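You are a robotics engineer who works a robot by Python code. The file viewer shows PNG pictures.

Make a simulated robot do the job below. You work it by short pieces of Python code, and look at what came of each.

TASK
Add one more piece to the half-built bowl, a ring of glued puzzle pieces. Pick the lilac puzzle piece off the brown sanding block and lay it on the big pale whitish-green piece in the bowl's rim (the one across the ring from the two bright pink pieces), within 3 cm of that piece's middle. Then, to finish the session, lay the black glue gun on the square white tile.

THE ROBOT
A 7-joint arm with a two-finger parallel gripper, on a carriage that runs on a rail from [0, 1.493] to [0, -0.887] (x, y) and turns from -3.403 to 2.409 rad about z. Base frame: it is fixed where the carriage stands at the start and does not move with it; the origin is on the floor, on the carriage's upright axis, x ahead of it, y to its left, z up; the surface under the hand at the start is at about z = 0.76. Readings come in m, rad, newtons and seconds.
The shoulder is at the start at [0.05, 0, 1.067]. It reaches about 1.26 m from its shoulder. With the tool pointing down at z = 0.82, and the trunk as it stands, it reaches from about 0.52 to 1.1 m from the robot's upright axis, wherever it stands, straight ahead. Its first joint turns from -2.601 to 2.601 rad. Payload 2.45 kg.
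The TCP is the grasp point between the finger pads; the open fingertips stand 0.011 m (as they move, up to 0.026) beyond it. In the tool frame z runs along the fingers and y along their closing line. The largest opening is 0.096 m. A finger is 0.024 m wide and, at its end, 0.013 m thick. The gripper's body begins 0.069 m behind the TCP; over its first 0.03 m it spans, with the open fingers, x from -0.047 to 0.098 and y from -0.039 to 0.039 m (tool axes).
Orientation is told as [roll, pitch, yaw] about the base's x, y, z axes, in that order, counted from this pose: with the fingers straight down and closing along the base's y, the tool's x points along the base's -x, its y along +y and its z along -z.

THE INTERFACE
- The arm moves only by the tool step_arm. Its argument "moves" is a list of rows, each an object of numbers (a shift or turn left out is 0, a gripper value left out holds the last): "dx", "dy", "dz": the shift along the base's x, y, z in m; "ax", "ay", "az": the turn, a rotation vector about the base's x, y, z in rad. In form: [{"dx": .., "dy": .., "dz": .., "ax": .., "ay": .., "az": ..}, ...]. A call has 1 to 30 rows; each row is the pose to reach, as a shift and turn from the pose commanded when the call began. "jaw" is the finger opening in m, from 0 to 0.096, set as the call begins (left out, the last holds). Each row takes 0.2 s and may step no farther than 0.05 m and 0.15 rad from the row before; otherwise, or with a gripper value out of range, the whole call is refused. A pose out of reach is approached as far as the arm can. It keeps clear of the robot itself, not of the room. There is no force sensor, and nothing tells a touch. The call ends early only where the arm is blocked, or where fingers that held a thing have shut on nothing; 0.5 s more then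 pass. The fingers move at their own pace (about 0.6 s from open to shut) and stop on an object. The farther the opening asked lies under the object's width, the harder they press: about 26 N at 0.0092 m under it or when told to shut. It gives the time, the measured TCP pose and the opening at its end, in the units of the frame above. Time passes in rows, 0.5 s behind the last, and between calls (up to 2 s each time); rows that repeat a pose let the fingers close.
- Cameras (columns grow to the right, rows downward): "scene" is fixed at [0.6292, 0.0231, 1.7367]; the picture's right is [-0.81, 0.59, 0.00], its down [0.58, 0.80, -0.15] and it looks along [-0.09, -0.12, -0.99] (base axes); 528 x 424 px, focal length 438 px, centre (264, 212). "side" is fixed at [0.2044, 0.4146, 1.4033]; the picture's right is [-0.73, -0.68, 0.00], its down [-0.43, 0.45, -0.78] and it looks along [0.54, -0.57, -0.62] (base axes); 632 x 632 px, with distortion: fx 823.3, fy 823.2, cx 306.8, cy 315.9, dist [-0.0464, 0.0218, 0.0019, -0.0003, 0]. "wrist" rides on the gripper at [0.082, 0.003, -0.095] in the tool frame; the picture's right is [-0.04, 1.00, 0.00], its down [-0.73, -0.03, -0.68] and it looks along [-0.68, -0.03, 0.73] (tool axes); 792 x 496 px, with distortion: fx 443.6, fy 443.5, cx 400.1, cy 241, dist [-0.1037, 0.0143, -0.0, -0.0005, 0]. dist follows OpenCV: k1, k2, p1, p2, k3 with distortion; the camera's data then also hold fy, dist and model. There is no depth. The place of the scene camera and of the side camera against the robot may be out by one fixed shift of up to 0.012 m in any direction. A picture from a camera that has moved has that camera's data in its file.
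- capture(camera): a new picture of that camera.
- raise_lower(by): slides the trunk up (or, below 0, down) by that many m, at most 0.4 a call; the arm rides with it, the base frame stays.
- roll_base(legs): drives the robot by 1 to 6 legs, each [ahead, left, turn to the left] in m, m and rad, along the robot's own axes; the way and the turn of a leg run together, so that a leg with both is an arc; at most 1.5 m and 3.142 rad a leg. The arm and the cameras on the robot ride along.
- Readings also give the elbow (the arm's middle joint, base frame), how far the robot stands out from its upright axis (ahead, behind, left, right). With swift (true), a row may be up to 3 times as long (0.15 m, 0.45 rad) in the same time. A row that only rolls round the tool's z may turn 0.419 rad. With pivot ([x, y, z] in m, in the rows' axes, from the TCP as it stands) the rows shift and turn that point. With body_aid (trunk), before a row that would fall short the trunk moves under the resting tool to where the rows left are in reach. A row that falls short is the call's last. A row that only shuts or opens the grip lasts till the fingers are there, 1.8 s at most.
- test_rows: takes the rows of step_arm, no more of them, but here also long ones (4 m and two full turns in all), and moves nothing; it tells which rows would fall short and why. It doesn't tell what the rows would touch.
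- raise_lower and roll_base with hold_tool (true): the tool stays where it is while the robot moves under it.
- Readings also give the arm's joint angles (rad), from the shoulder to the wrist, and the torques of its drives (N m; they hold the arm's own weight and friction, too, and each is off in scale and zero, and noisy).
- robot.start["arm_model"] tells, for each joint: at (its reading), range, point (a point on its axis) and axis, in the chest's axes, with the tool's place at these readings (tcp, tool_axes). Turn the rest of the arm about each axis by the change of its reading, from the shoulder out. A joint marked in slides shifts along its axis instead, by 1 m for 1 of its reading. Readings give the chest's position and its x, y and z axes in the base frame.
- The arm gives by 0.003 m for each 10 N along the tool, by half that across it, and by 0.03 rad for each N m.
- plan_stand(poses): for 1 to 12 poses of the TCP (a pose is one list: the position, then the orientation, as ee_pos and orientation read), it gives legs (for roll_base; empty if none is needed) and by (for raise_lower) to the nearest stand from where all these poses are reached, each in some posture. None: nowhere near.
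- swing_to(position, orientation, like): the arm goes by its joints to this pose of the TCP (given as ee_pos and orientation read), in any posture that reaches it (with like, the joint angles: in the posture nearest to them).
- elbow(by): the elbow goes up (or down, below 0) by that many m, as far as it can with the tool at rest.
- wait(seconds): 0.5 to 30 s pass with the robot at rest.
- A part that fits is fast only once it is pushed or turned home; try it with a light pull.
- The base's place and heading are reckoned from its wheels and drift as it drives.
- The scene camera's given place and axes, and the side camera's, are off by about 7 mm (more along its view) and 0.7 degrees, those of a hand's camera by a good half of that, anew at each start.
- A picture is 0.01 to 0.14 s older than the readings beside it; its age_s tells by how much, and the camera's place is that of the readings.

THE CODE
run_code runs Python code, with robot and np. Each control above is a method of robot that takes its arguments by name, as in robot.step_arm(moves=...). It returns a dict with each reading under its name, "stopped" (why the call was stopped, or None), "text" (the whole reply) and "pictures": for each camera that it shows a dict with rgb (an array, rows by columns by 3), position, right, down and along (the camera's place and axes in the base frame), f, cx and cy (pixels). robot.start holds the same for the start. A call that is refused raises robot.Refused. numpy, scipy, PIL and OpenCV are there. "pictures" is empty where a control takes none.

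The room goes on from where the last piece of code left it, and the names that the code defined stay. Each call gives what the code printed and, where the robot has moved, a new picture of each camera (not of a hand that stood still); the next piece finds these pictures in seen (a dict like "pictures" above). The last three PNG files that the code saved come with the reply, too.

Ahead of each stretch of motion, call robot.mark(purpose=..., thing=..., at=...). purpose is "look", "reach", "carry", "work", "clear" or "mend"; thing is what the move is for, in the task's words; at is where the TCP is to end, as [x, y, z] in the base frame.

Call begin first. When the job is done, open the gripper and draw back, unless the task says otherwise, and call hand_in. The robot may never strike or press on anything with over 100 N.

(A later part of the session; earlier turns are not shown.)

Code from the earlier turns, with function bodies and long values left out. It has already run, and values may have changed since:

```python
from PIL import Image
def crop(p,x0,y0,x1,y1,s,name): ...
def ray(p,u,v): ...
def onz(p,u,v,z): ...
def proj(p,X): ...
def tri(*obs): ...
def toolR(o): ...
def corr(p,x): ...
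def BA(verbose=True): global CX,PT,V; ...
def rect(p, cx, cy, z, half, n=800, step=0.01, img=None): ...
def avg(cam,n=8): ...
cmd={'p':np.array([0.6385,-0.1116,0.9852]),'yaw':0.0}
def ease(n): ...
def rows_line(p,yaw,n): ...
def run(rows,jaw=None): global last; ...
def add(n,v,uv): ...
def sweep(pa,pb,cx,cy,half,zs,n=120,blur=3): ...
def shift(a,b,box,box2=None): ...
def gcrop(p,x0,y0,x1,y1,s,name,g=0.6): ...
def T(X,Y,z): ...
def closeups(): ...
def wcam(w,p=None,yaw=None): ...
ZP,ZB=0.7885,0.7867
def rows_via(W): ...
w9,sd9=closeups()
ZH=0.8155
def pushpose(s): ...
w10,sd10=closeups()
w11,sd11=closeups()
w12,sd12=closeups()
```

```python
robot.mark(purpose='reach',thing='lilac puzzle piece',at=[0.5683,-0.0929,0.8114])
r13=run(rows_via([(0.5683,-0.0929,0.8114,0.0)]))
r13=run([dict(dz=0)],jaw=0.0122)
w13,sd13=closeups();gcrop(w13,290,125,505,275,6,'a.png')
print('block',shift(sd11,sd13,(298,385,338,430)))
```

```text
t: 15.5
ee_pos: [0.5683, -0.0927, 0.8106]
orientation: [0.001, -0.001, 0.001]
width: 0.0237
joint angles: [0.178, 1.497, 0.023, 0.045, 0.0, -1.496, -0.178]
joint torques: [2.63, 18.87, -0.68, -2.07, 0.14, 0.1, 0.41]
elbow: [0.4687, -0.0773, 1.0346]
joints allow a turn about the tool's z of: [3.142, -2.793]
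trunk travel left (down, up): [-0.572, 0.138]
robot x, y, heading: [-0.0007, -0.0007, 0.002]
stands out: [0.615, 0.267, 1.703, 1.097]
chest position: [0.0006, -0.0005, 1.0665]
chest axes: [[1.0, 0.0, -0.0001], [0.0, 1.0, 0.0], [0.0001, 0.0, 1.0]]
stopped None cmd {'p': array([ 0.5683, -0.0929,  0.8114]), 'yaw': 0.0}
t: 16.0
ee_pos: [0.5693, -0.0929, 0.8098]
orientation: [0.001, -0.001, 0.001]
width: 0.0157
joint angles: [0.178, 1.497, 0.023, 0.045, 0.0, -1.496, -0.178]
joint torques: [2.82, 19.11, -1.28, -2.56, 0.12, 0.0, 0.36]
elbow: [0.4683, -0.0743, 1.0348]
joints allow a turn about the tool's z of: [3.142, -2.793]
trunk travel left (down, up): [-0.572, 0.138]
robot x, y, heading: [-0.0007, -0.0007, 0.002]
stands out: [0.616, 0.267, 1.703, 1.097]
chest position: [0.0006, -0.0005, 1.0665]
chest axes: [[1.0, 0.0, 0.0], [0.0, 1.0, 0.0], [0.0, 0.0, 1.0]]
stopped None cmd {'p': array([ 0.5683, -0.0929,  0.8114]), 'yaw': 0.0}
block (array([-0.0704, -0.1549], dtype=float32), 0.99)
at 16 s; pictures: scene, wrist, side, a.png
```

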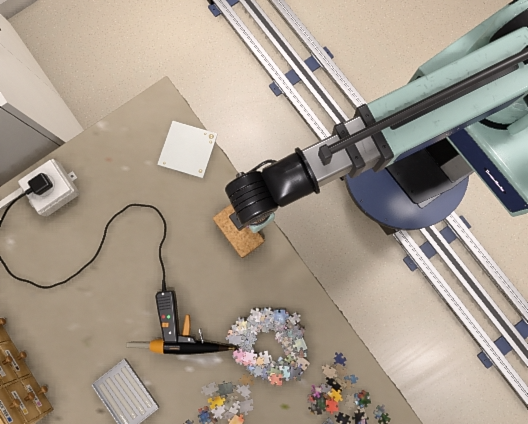

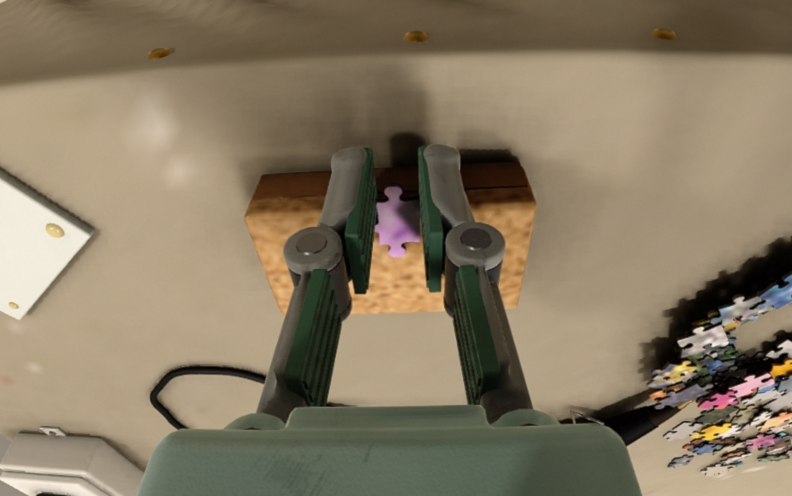

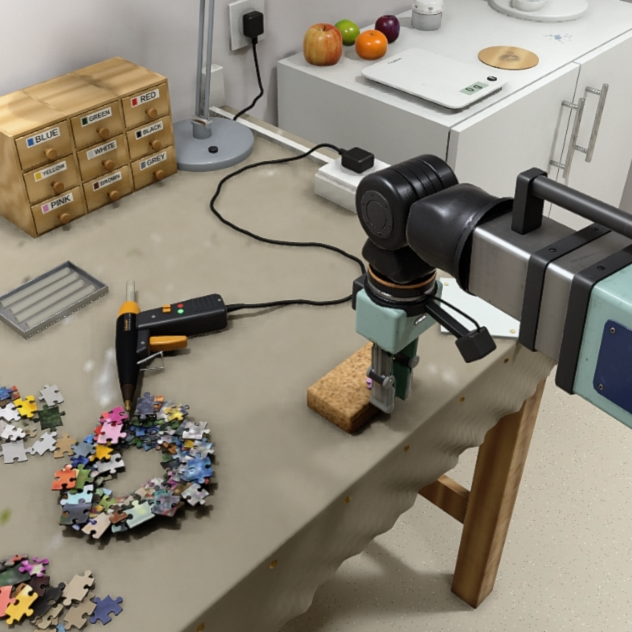

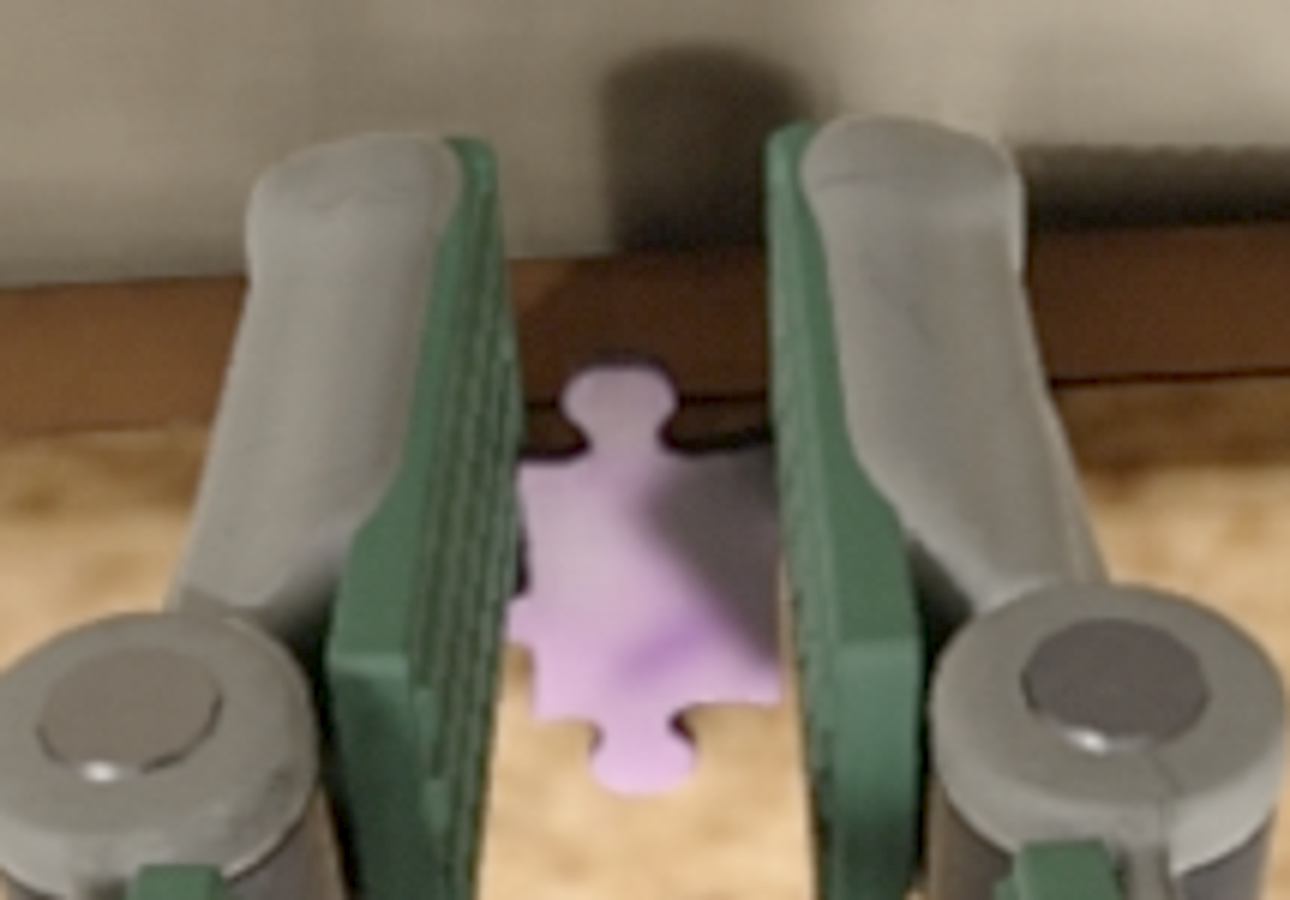

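```python
robot.mark(purpose='carry',thing='lilac puzzle piece',at=[0.634,0.18,0.804])
r14=run([dict(dz=0.002),dict(dz=0.007),dict(dz=0.013,dx=0.003,dy=0.003),dict(dz=0.016,dx=0.006,dy=0.007)])
w14,sd14=closeups();gcrop(w14,290,125,505,275,6,'a.png')
gcrop(sd14,340,350,415,410,14,'c.png')
```

```text
t: 17.6
ee_pos: [0.5737, -0.086, 0.8267]
orientation: [-0.001, -0.001, 0.001]
width: 0.0157
joint angles: [0.162, 1.529, 0.024, 0.047, 0.0, -1.525, -0.162]
joint torques: [3.07, 18.91, -0.27, -1.58, 0.08, 0.0, 0.36]
elbow: [0.476, -0.0671, 1.0464]
joints allow a turn about the tool's z of: [3.142, -2.793]
trunk travel left (down, up): [-0.572, 0.138]
robot x, y, heading: [-0.0007, -0.0007, 0.002]
stands out: [0.621, 0.267, 1.703, 1.097]
chest position: [0.0006, -0.0005, 1.0665]
chest axes: [[1.0, 0.0, 0.0], [0.0, 1.0, 0.0], [0.0, 0.0, 1.0]]
stopped None cmd {'p': array([ 0.5743, -0.0859,  0.8274]), 'yaw': 0.0}
at 18 s; pictures: scene, wrist, side, a.png, c.png
```

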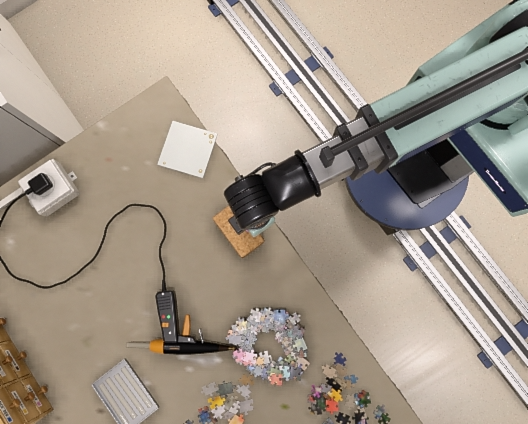

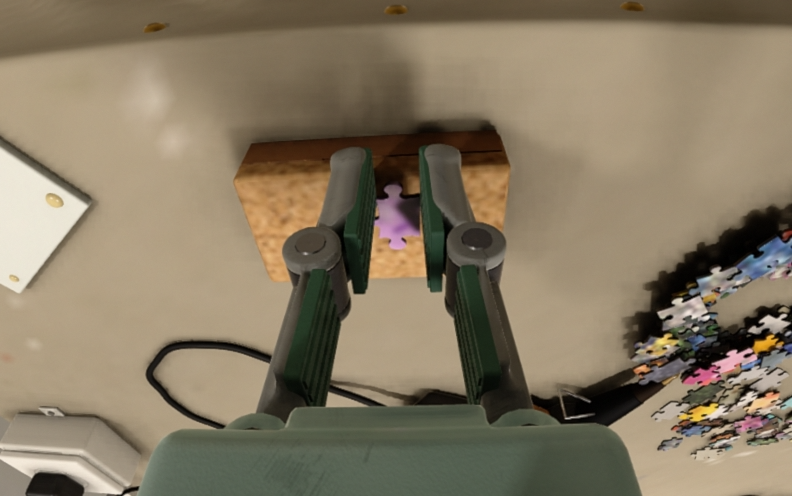

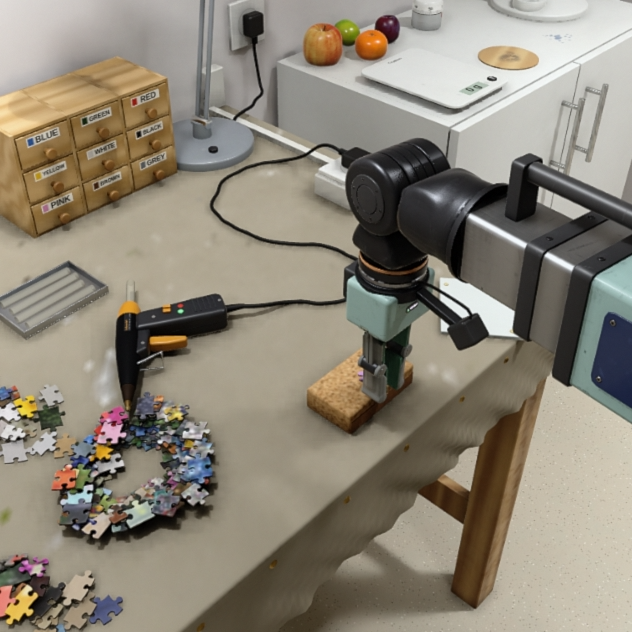

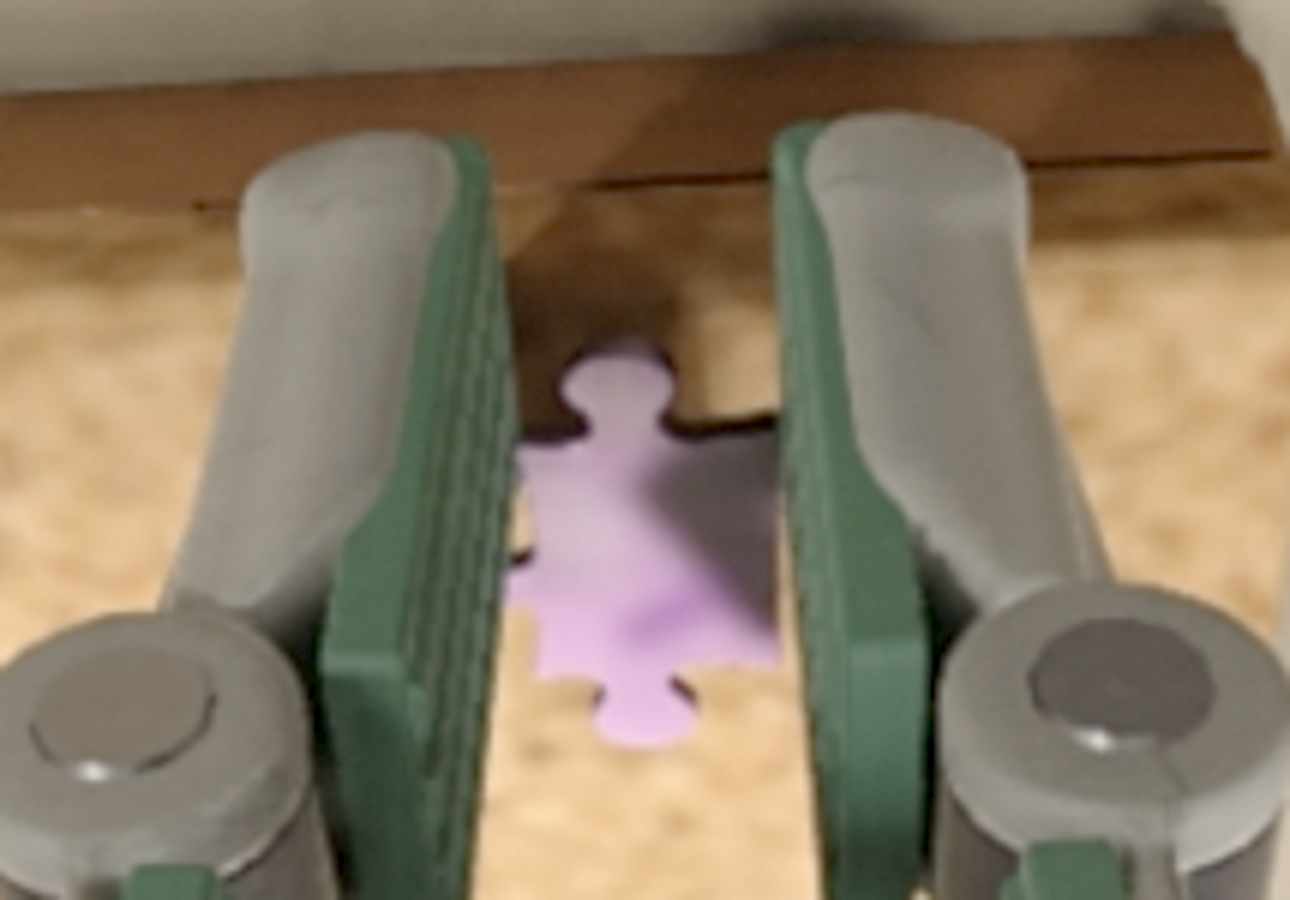

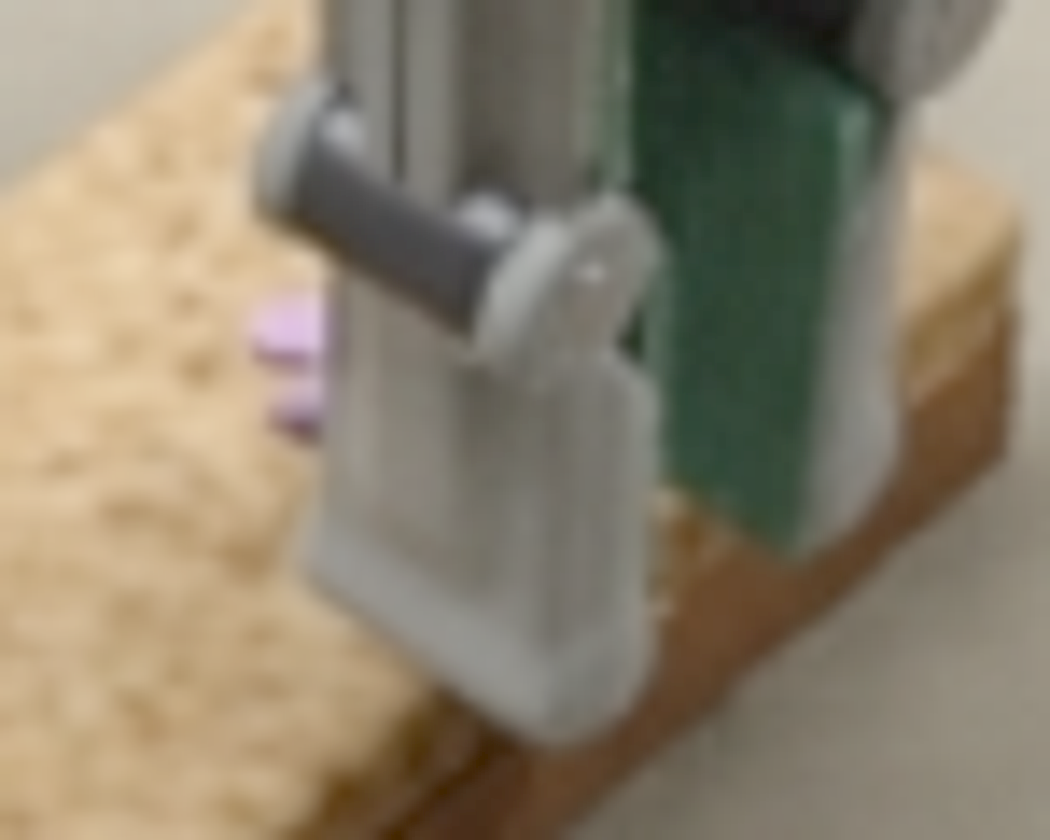

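```python
print('creep',shift(w14,seen['wrist'],(384,225,412,253)))
n=10;s=ease(n);p0=cmd['p'].copy();p1=np.array([0.6325,0.182,0.816])
W=[(*(p0+(p1-p0)*t)[:2],p0[2]+(p1[2]-p0[2])*t**3+0.008*np.sin(np.pi*t),-0.19*t) for t in s]
robot.mark(purpose='carry',thing='lilac puzzle piece',at=[0.6325,0.182,0.805])
r15=run(rows_via(W))
w15,sd15=closeups();gcrop(w15,290,125,505,275,6,'a.png',0.8)
gcrop(sd15,95,455,195,555,10,'c.png',0.8)
```

```text
creep (array([0.0012, 0.0102], dtype=float32), 0.999)
t: 20.1
ee_pos: [0.6323, 0.1825, 0.8176]
orientation: [-0.004, 0.001, -0.187]
width: 0.0157
joint angles: [-0.304, 1.515, 0.065, 0.086, -0.002, -1.518, 0.49]
joint torques: [2.68, 22.22, -0.5, -2.44, 0.18, 0.05, 0.38]
elbow: [0.5358, 0.1507, 1.0399]
joints allow a turn about the tool's z of: [2.443, -3.491]
trunk travel left (down, up): [-0.572, 0.138]
robot x, y, heading: [-0.0007, -0.0007, 0.002]
stands out: [0.681, 0.267, 1.703, 1.097]
chest position: [0.0006, -0.0005, 1.0665]
chest axes: [[1.0, 0.0, 0.0], [0.0, 1.0, 0.0], [0.0, 0.0, 1.0]]
stopped None cmd {'p': array([0.6325, 0.182 , 0.816 ]), 'yaw': -0.19}
at 20 s; pictures: scene, wrist, side, a.png, c.png
```

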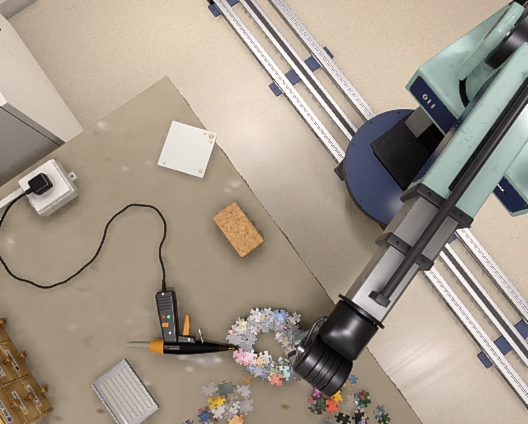

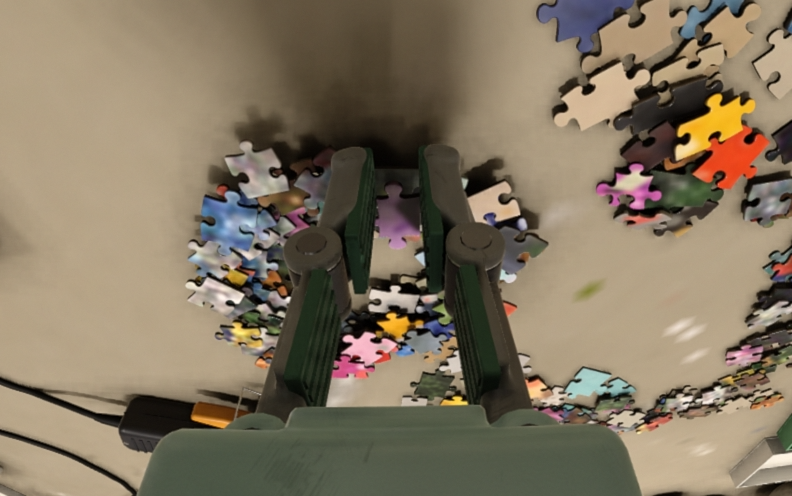

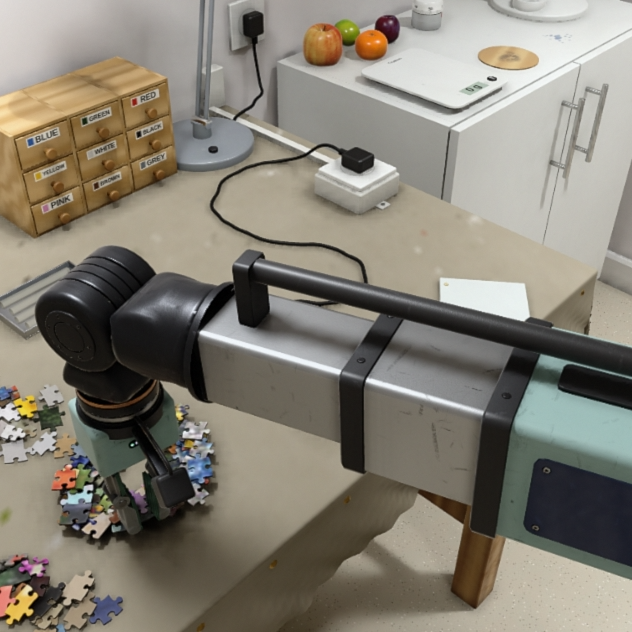

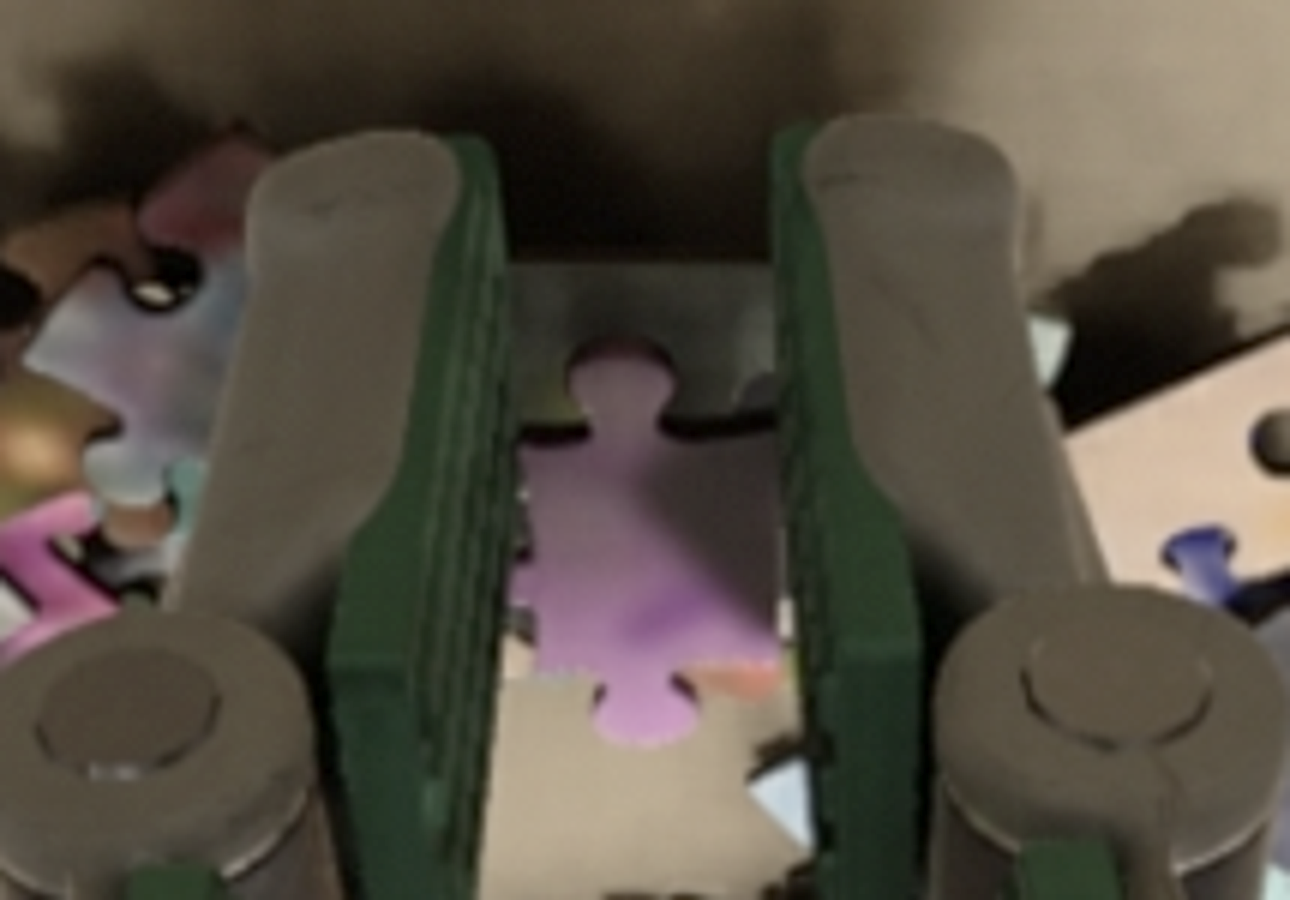

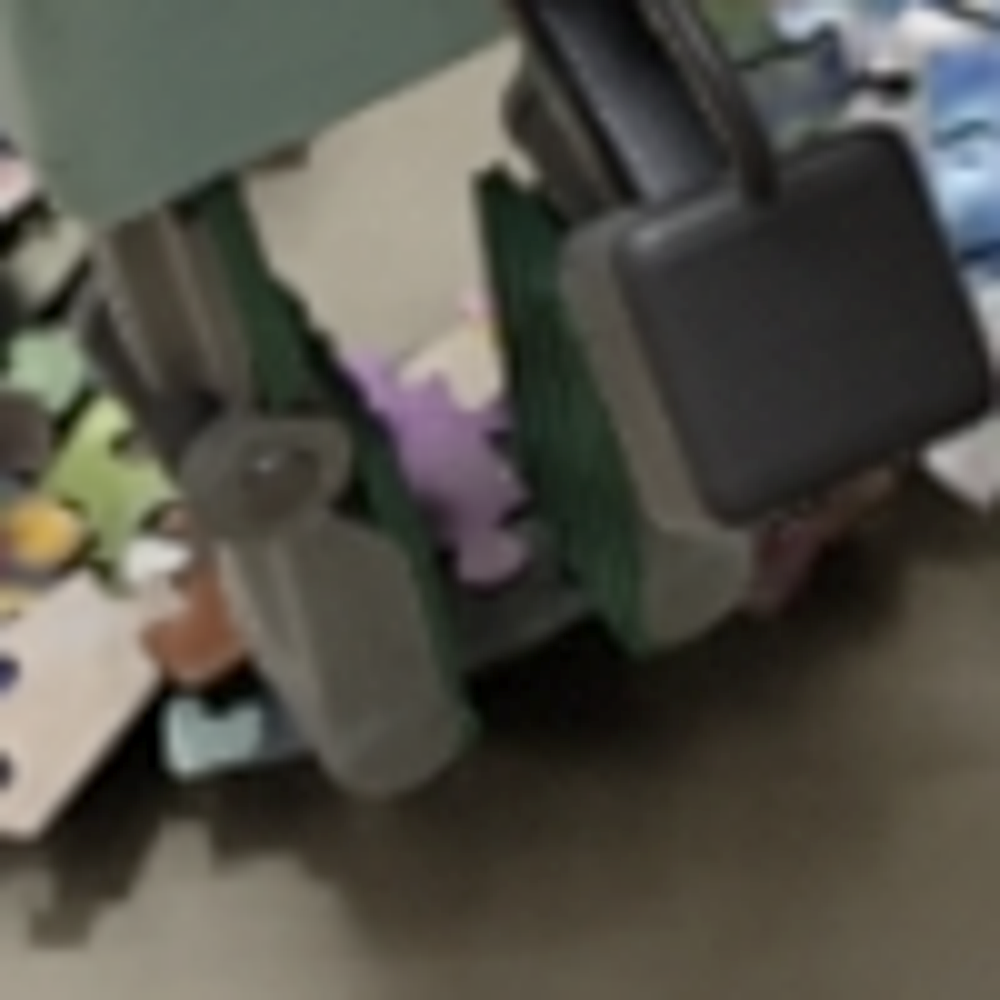

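```python
W15=wcam(w15);W15m=corr(w15,CX['wrist'])
print(W15['position'],W15m['position'])
def Wp(X,Y): return (290+X/6,125+Y/6)
def Sp(X,Y): return (30+X/5,370+Y/5)
def Cp(X,Y): return (210+X/8,290+Y/8)
for n,a,b,c in[('purple out',(243,140),(713,733),(752,350)),('purple left',(22,362),(750,632),None),('beige in',(1065,438),(405,765),None),('blueknob',(1200,550),(315,760),(718,603)),('teal corner',(1072,325),(413,812),None)]:
    print(n,tri((W15,*Wp(*a)),(V['sd'],*Sp(*b))), tri((W15,*Wp(*a)),(V['sc'],*Cp(*c))) if c else '')
print('redknob',PT['redknob'],proj(W15,PT['redknob']),proj(W15m,PT['redknob']),'yel',proj(W15,PT['yel']),'yel2',proj(W15,PT['yel2']))
g=lambda im:(255*(im/255.)**0.7).astype(np.uint8)
Image.fromarray(np.hstack([g(rect(W15,0.65,0.175,0.7745,0.05,700)),rect(V['sd'],0.65,0.175,0.7745,0.05,700)])).save('a.png')
crop(w15,180,130,560,390,3.5,'b.png')
zz=np.arange(0.76,0.79,0.0005)
for n,c in dict(green=(0.649,0.179),greenout=(0.64,0.181),greenin=(0.658,0.176),purple=(0.638,0.156),brown=(0.66,0.195),beige=(0.665,0.213)).items(): print(n,sweep(V['sc'],V['sd'],*c,0.012,zz,100,5))
```

```text
[0.5471 0.2028 0.9163] [0.5479 0.2016 0.9157]
purple out (array([0.6329, 0.1532, 0.759 ]), [0.0002, 0.0002]) (array([0.6257, 0.1621, 0.7776]), [0.0044, 0.0044])
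purple left (array([0.6378, 0.1382, 0.7724]), [0.0007, 0.0007]) 
beige in (array([0.6578, 0.2041, 0.7753]), [0.0001, 0.0001]) 
blueknob (array([0.6765, 0.2125, 0.7674]), [0.0001, 0.0001]) (array([0.6744, 0.2128, 0.77  ]), [0.0005, 0.0005])
teal corner (array([0.6557, 0.2059, 0.7652]), [0.0005, 0.0005]) 
redknob [0.6319 0.1097 0.7742] [[223.403  188.7956]] [[225.8282 188.6086]] yel [[398.1113 324.3266]] yel2 [[237.4463 276.1674]]
green (0.7745, np.float64(0.98))
greenout (0.774, np.float64(0.95))
greenin (0.774, np.float64(0.83))
purple (0.776, np.float64(0.73))
brown (0.773, np.float64(0.65))
beige (0.772, np.float64(0.96))
at 20 s; pictures: a.png, b.png
```

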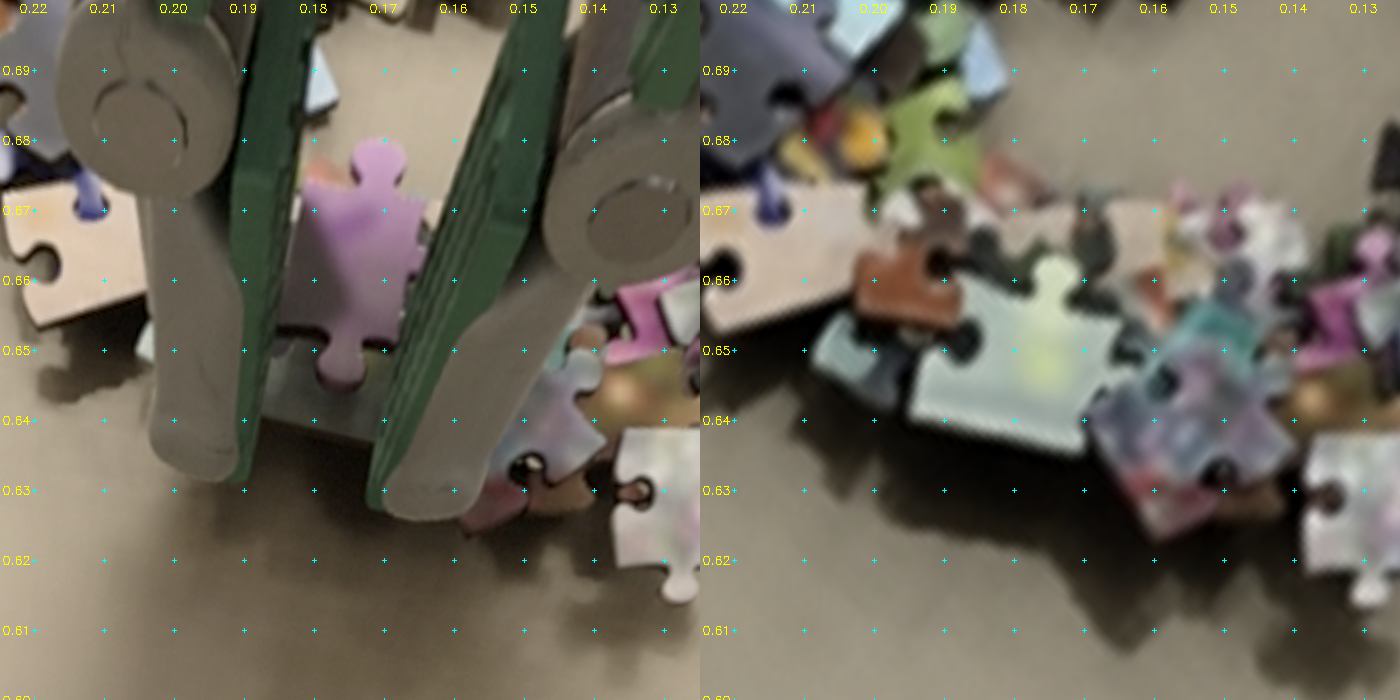

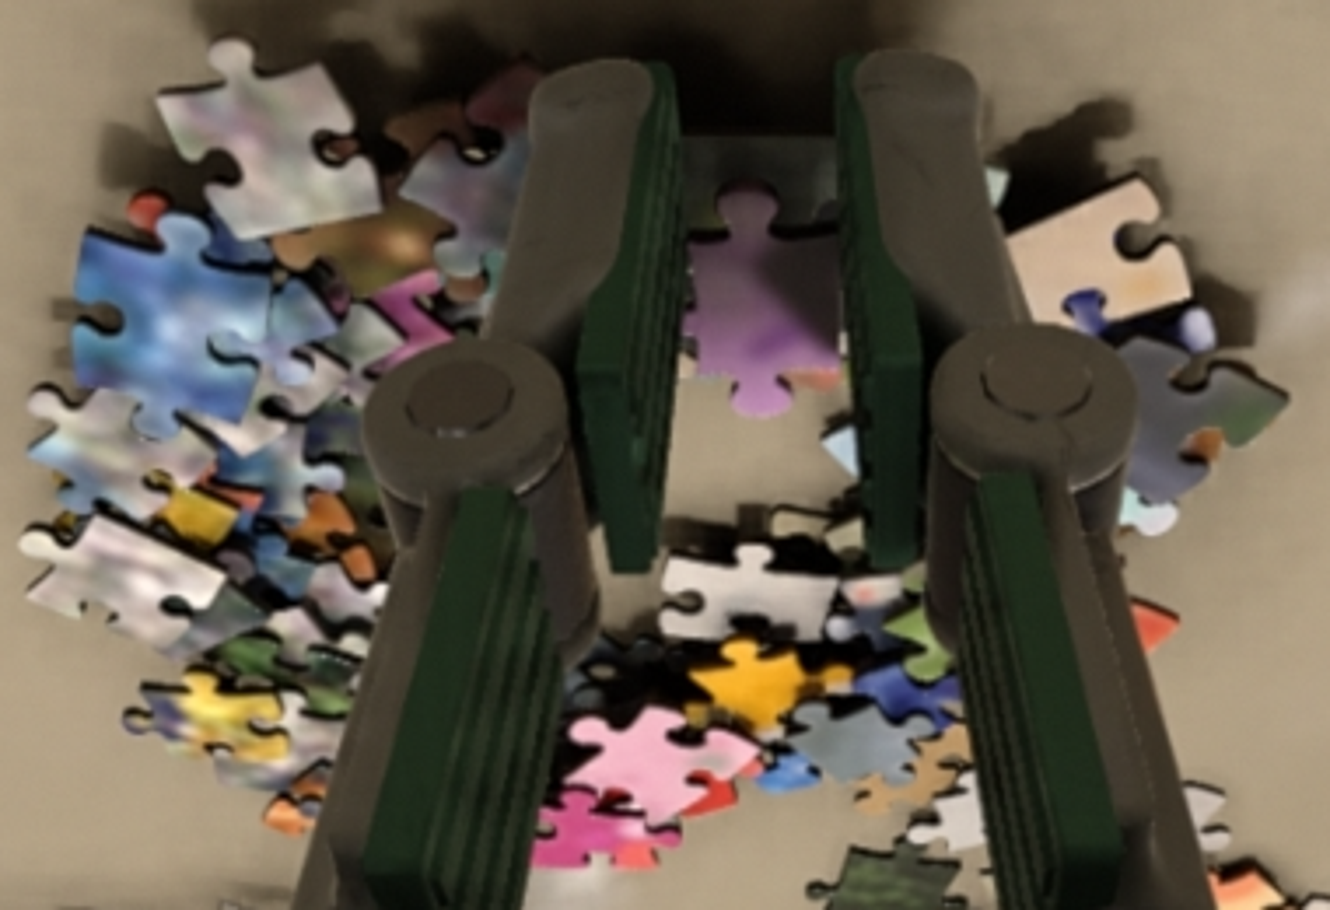

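```python
robot.mark(purpose='carry',thing='lilac puzzle piece',at=[0.6312,0.183,0.806])
r16=run(rows_line([0.6312,0.183,0.806],-0.19,3))
w16,sd16=closeups();gcrop(w16,290,125,505,275,6,'a.png',0.7)
gcrop(sd16,95,455,195,555,10,'c.png',0.8)
print('bowl',shift(sd15,sd16,(52,470,85,525)))
```

```text
t: 21.2
ee_pos: [0.6323, 0.1826, 0.8063]
orientation: [-0.002, 0.001, -0.187]
width: 0.0157
joint angles: [-0.304, 1.497, 0.066, 0.086, -0.002, -1.501, 0.49]
joint torques: [3.13, 21.12, -0.82, -2.23, 0.11, 0.09, 0.36]
elbow: [0.534, 0.1523, 1.0304]
joints allow a turn about the tool's z of: [2.443, -3.491]
trunk travel left (down, up): [-0.572, 0.138]
robot x, y, heading: [-0.0007, -0.0007, 0.002]
stands out: [0.681, 0.267, 1.703, 1.097]
chest position: [0.0006, -0.0005, 1.0665]
chest axes: [[1.0, 0.0, 0.0], [0.0, 1.0, 0.0], [0.0, 0.0, 1.0]]
stopped None cmd {'p': array([0.6312, 0.183 , 0.806 ]), 'yaw': -0.19}
bowl (array([-0.0003, -0.0057], dtype=float32), 1.0)
at 21 s; pictures: scene, wrist, side, a.png, c.png
```

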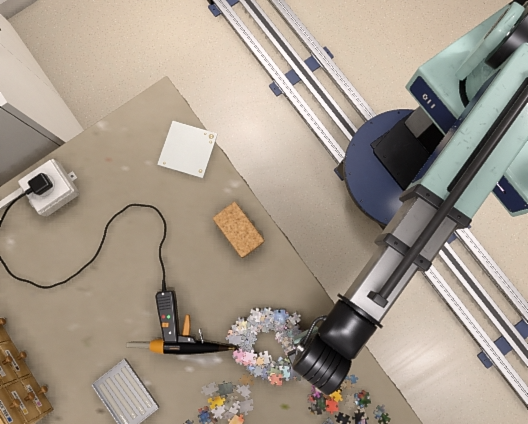

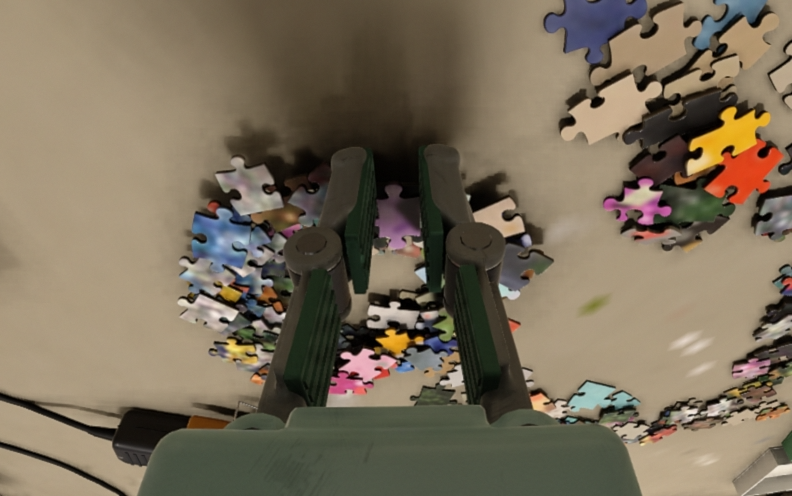

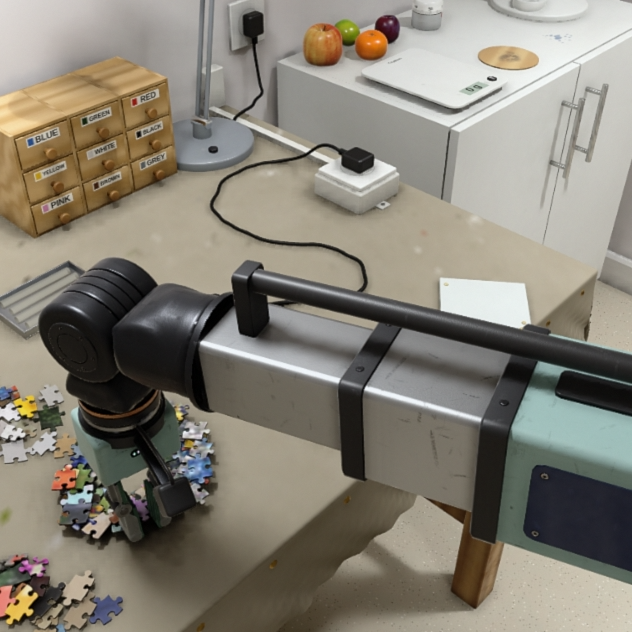

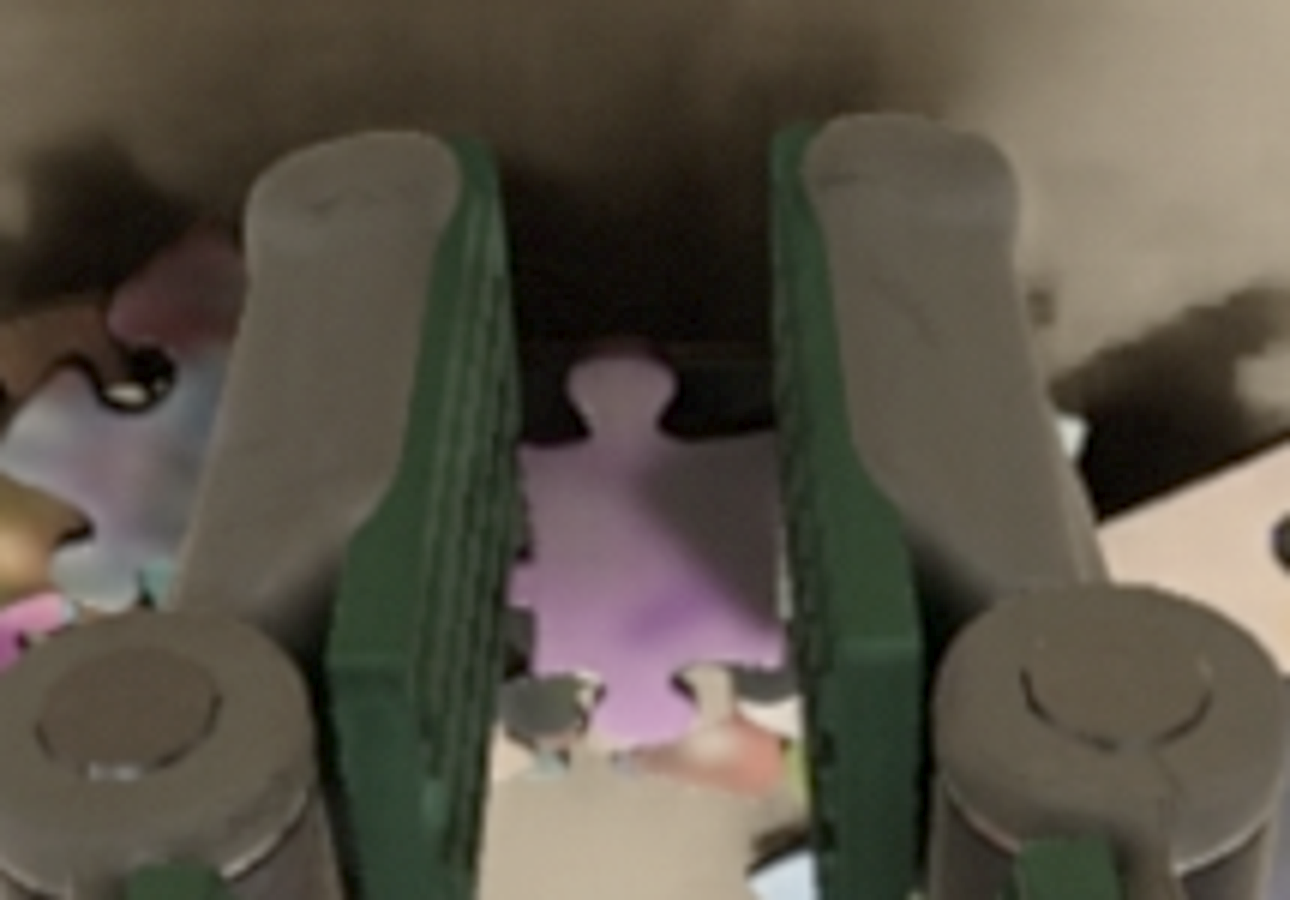

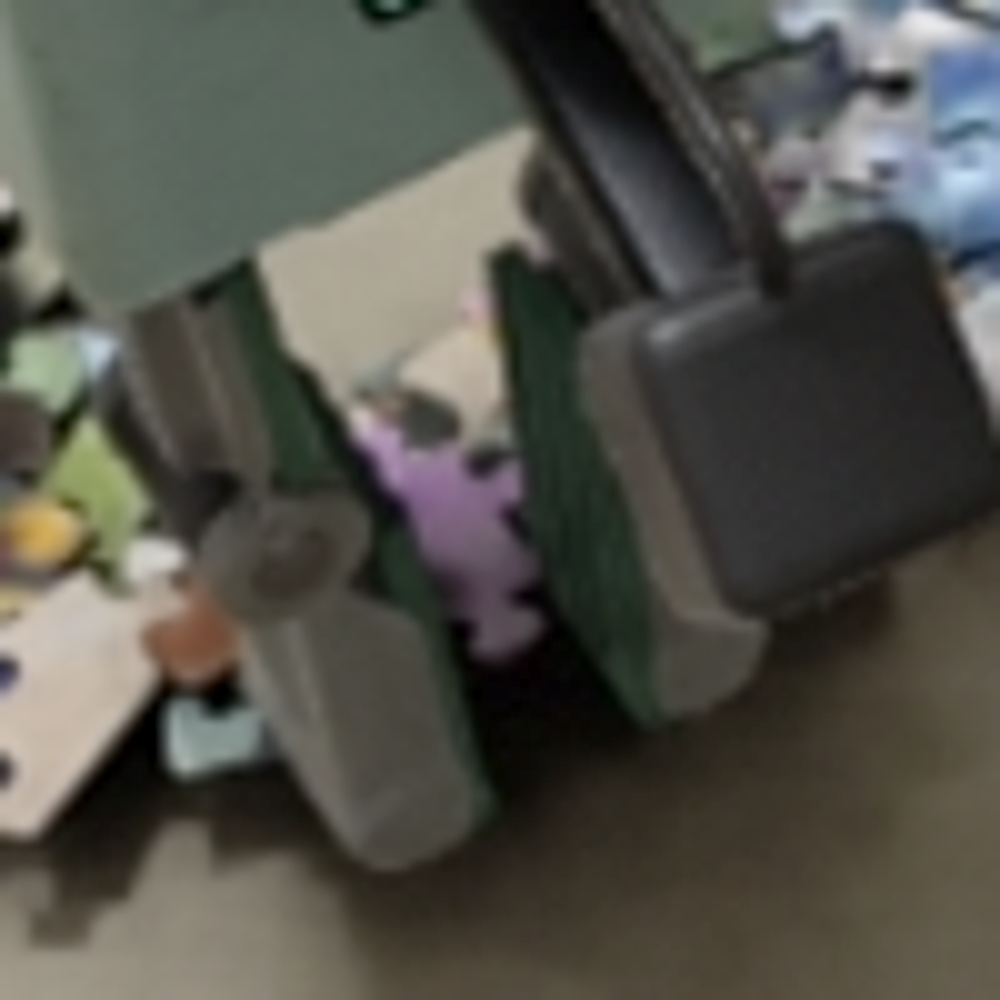

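```python
robot.mark(purpose='clear',thing='lilac puzzle piece',at=[0.6312,0.183,0.8052])
r17=run([dict(dz=-0.0008)],jaw=0.023)
w17,sd17=closeups();gcrop(w17,290,125,505,275,6,'a.png',0.7)
gcrop(sd17,95,455,195,555,10,'c.png',0.8)
print('bowl',shift(sd15,sd17,(52,470,85,525)))
Image.fromarray(np.hstack([rect(V['sc'],0.84,-0.005,0.7883,0.125,750,0.02),rect(V['sd'],0.84,-0.005,0.7883,0.125,750,0.02)])).save('b.png')
```

```text
t: 21.7
ee_pos: [0.6327, 0.182, 0.805]
orientation: [-0.004, 0.001, -0.187]
width: 0.0233
joint angles: [-0.304, 1.499, 0.066, 0.087, -0.002, -1.501, 0.49]
joint torques: [2.76, 21.53, -0.88, -2.3, 0.12, 0.05, 0.51]
elbow: [0.5394, 0.1561, 1.0292]
joints allow a turn about the tool's z of: [2.443, -3.491]
trunk travel left (down, up): [-0.572, 0.138]
robot x, y, heading: [-0.0007, -0.0007, 0.002]
stands out: [0.682, 0.267, 1.703, 1.097]
chest position: [0.0006, -0.0005, 1.0665]
chest axes: [[1.0, 0.0, 0.0], [0.0, 1.0, 0.0], [0.0, 0.0, 1.0]]
stopped None cmd {'p': array([0.6312, 0.183 , 0.8052]), 'yaw': -0.19}
bowl (array([-0.0047, -0.0068], dtype=float32), 1.0)
at 22 s; pictures: scene, wrist, side, a.png, c.png, b.png
```

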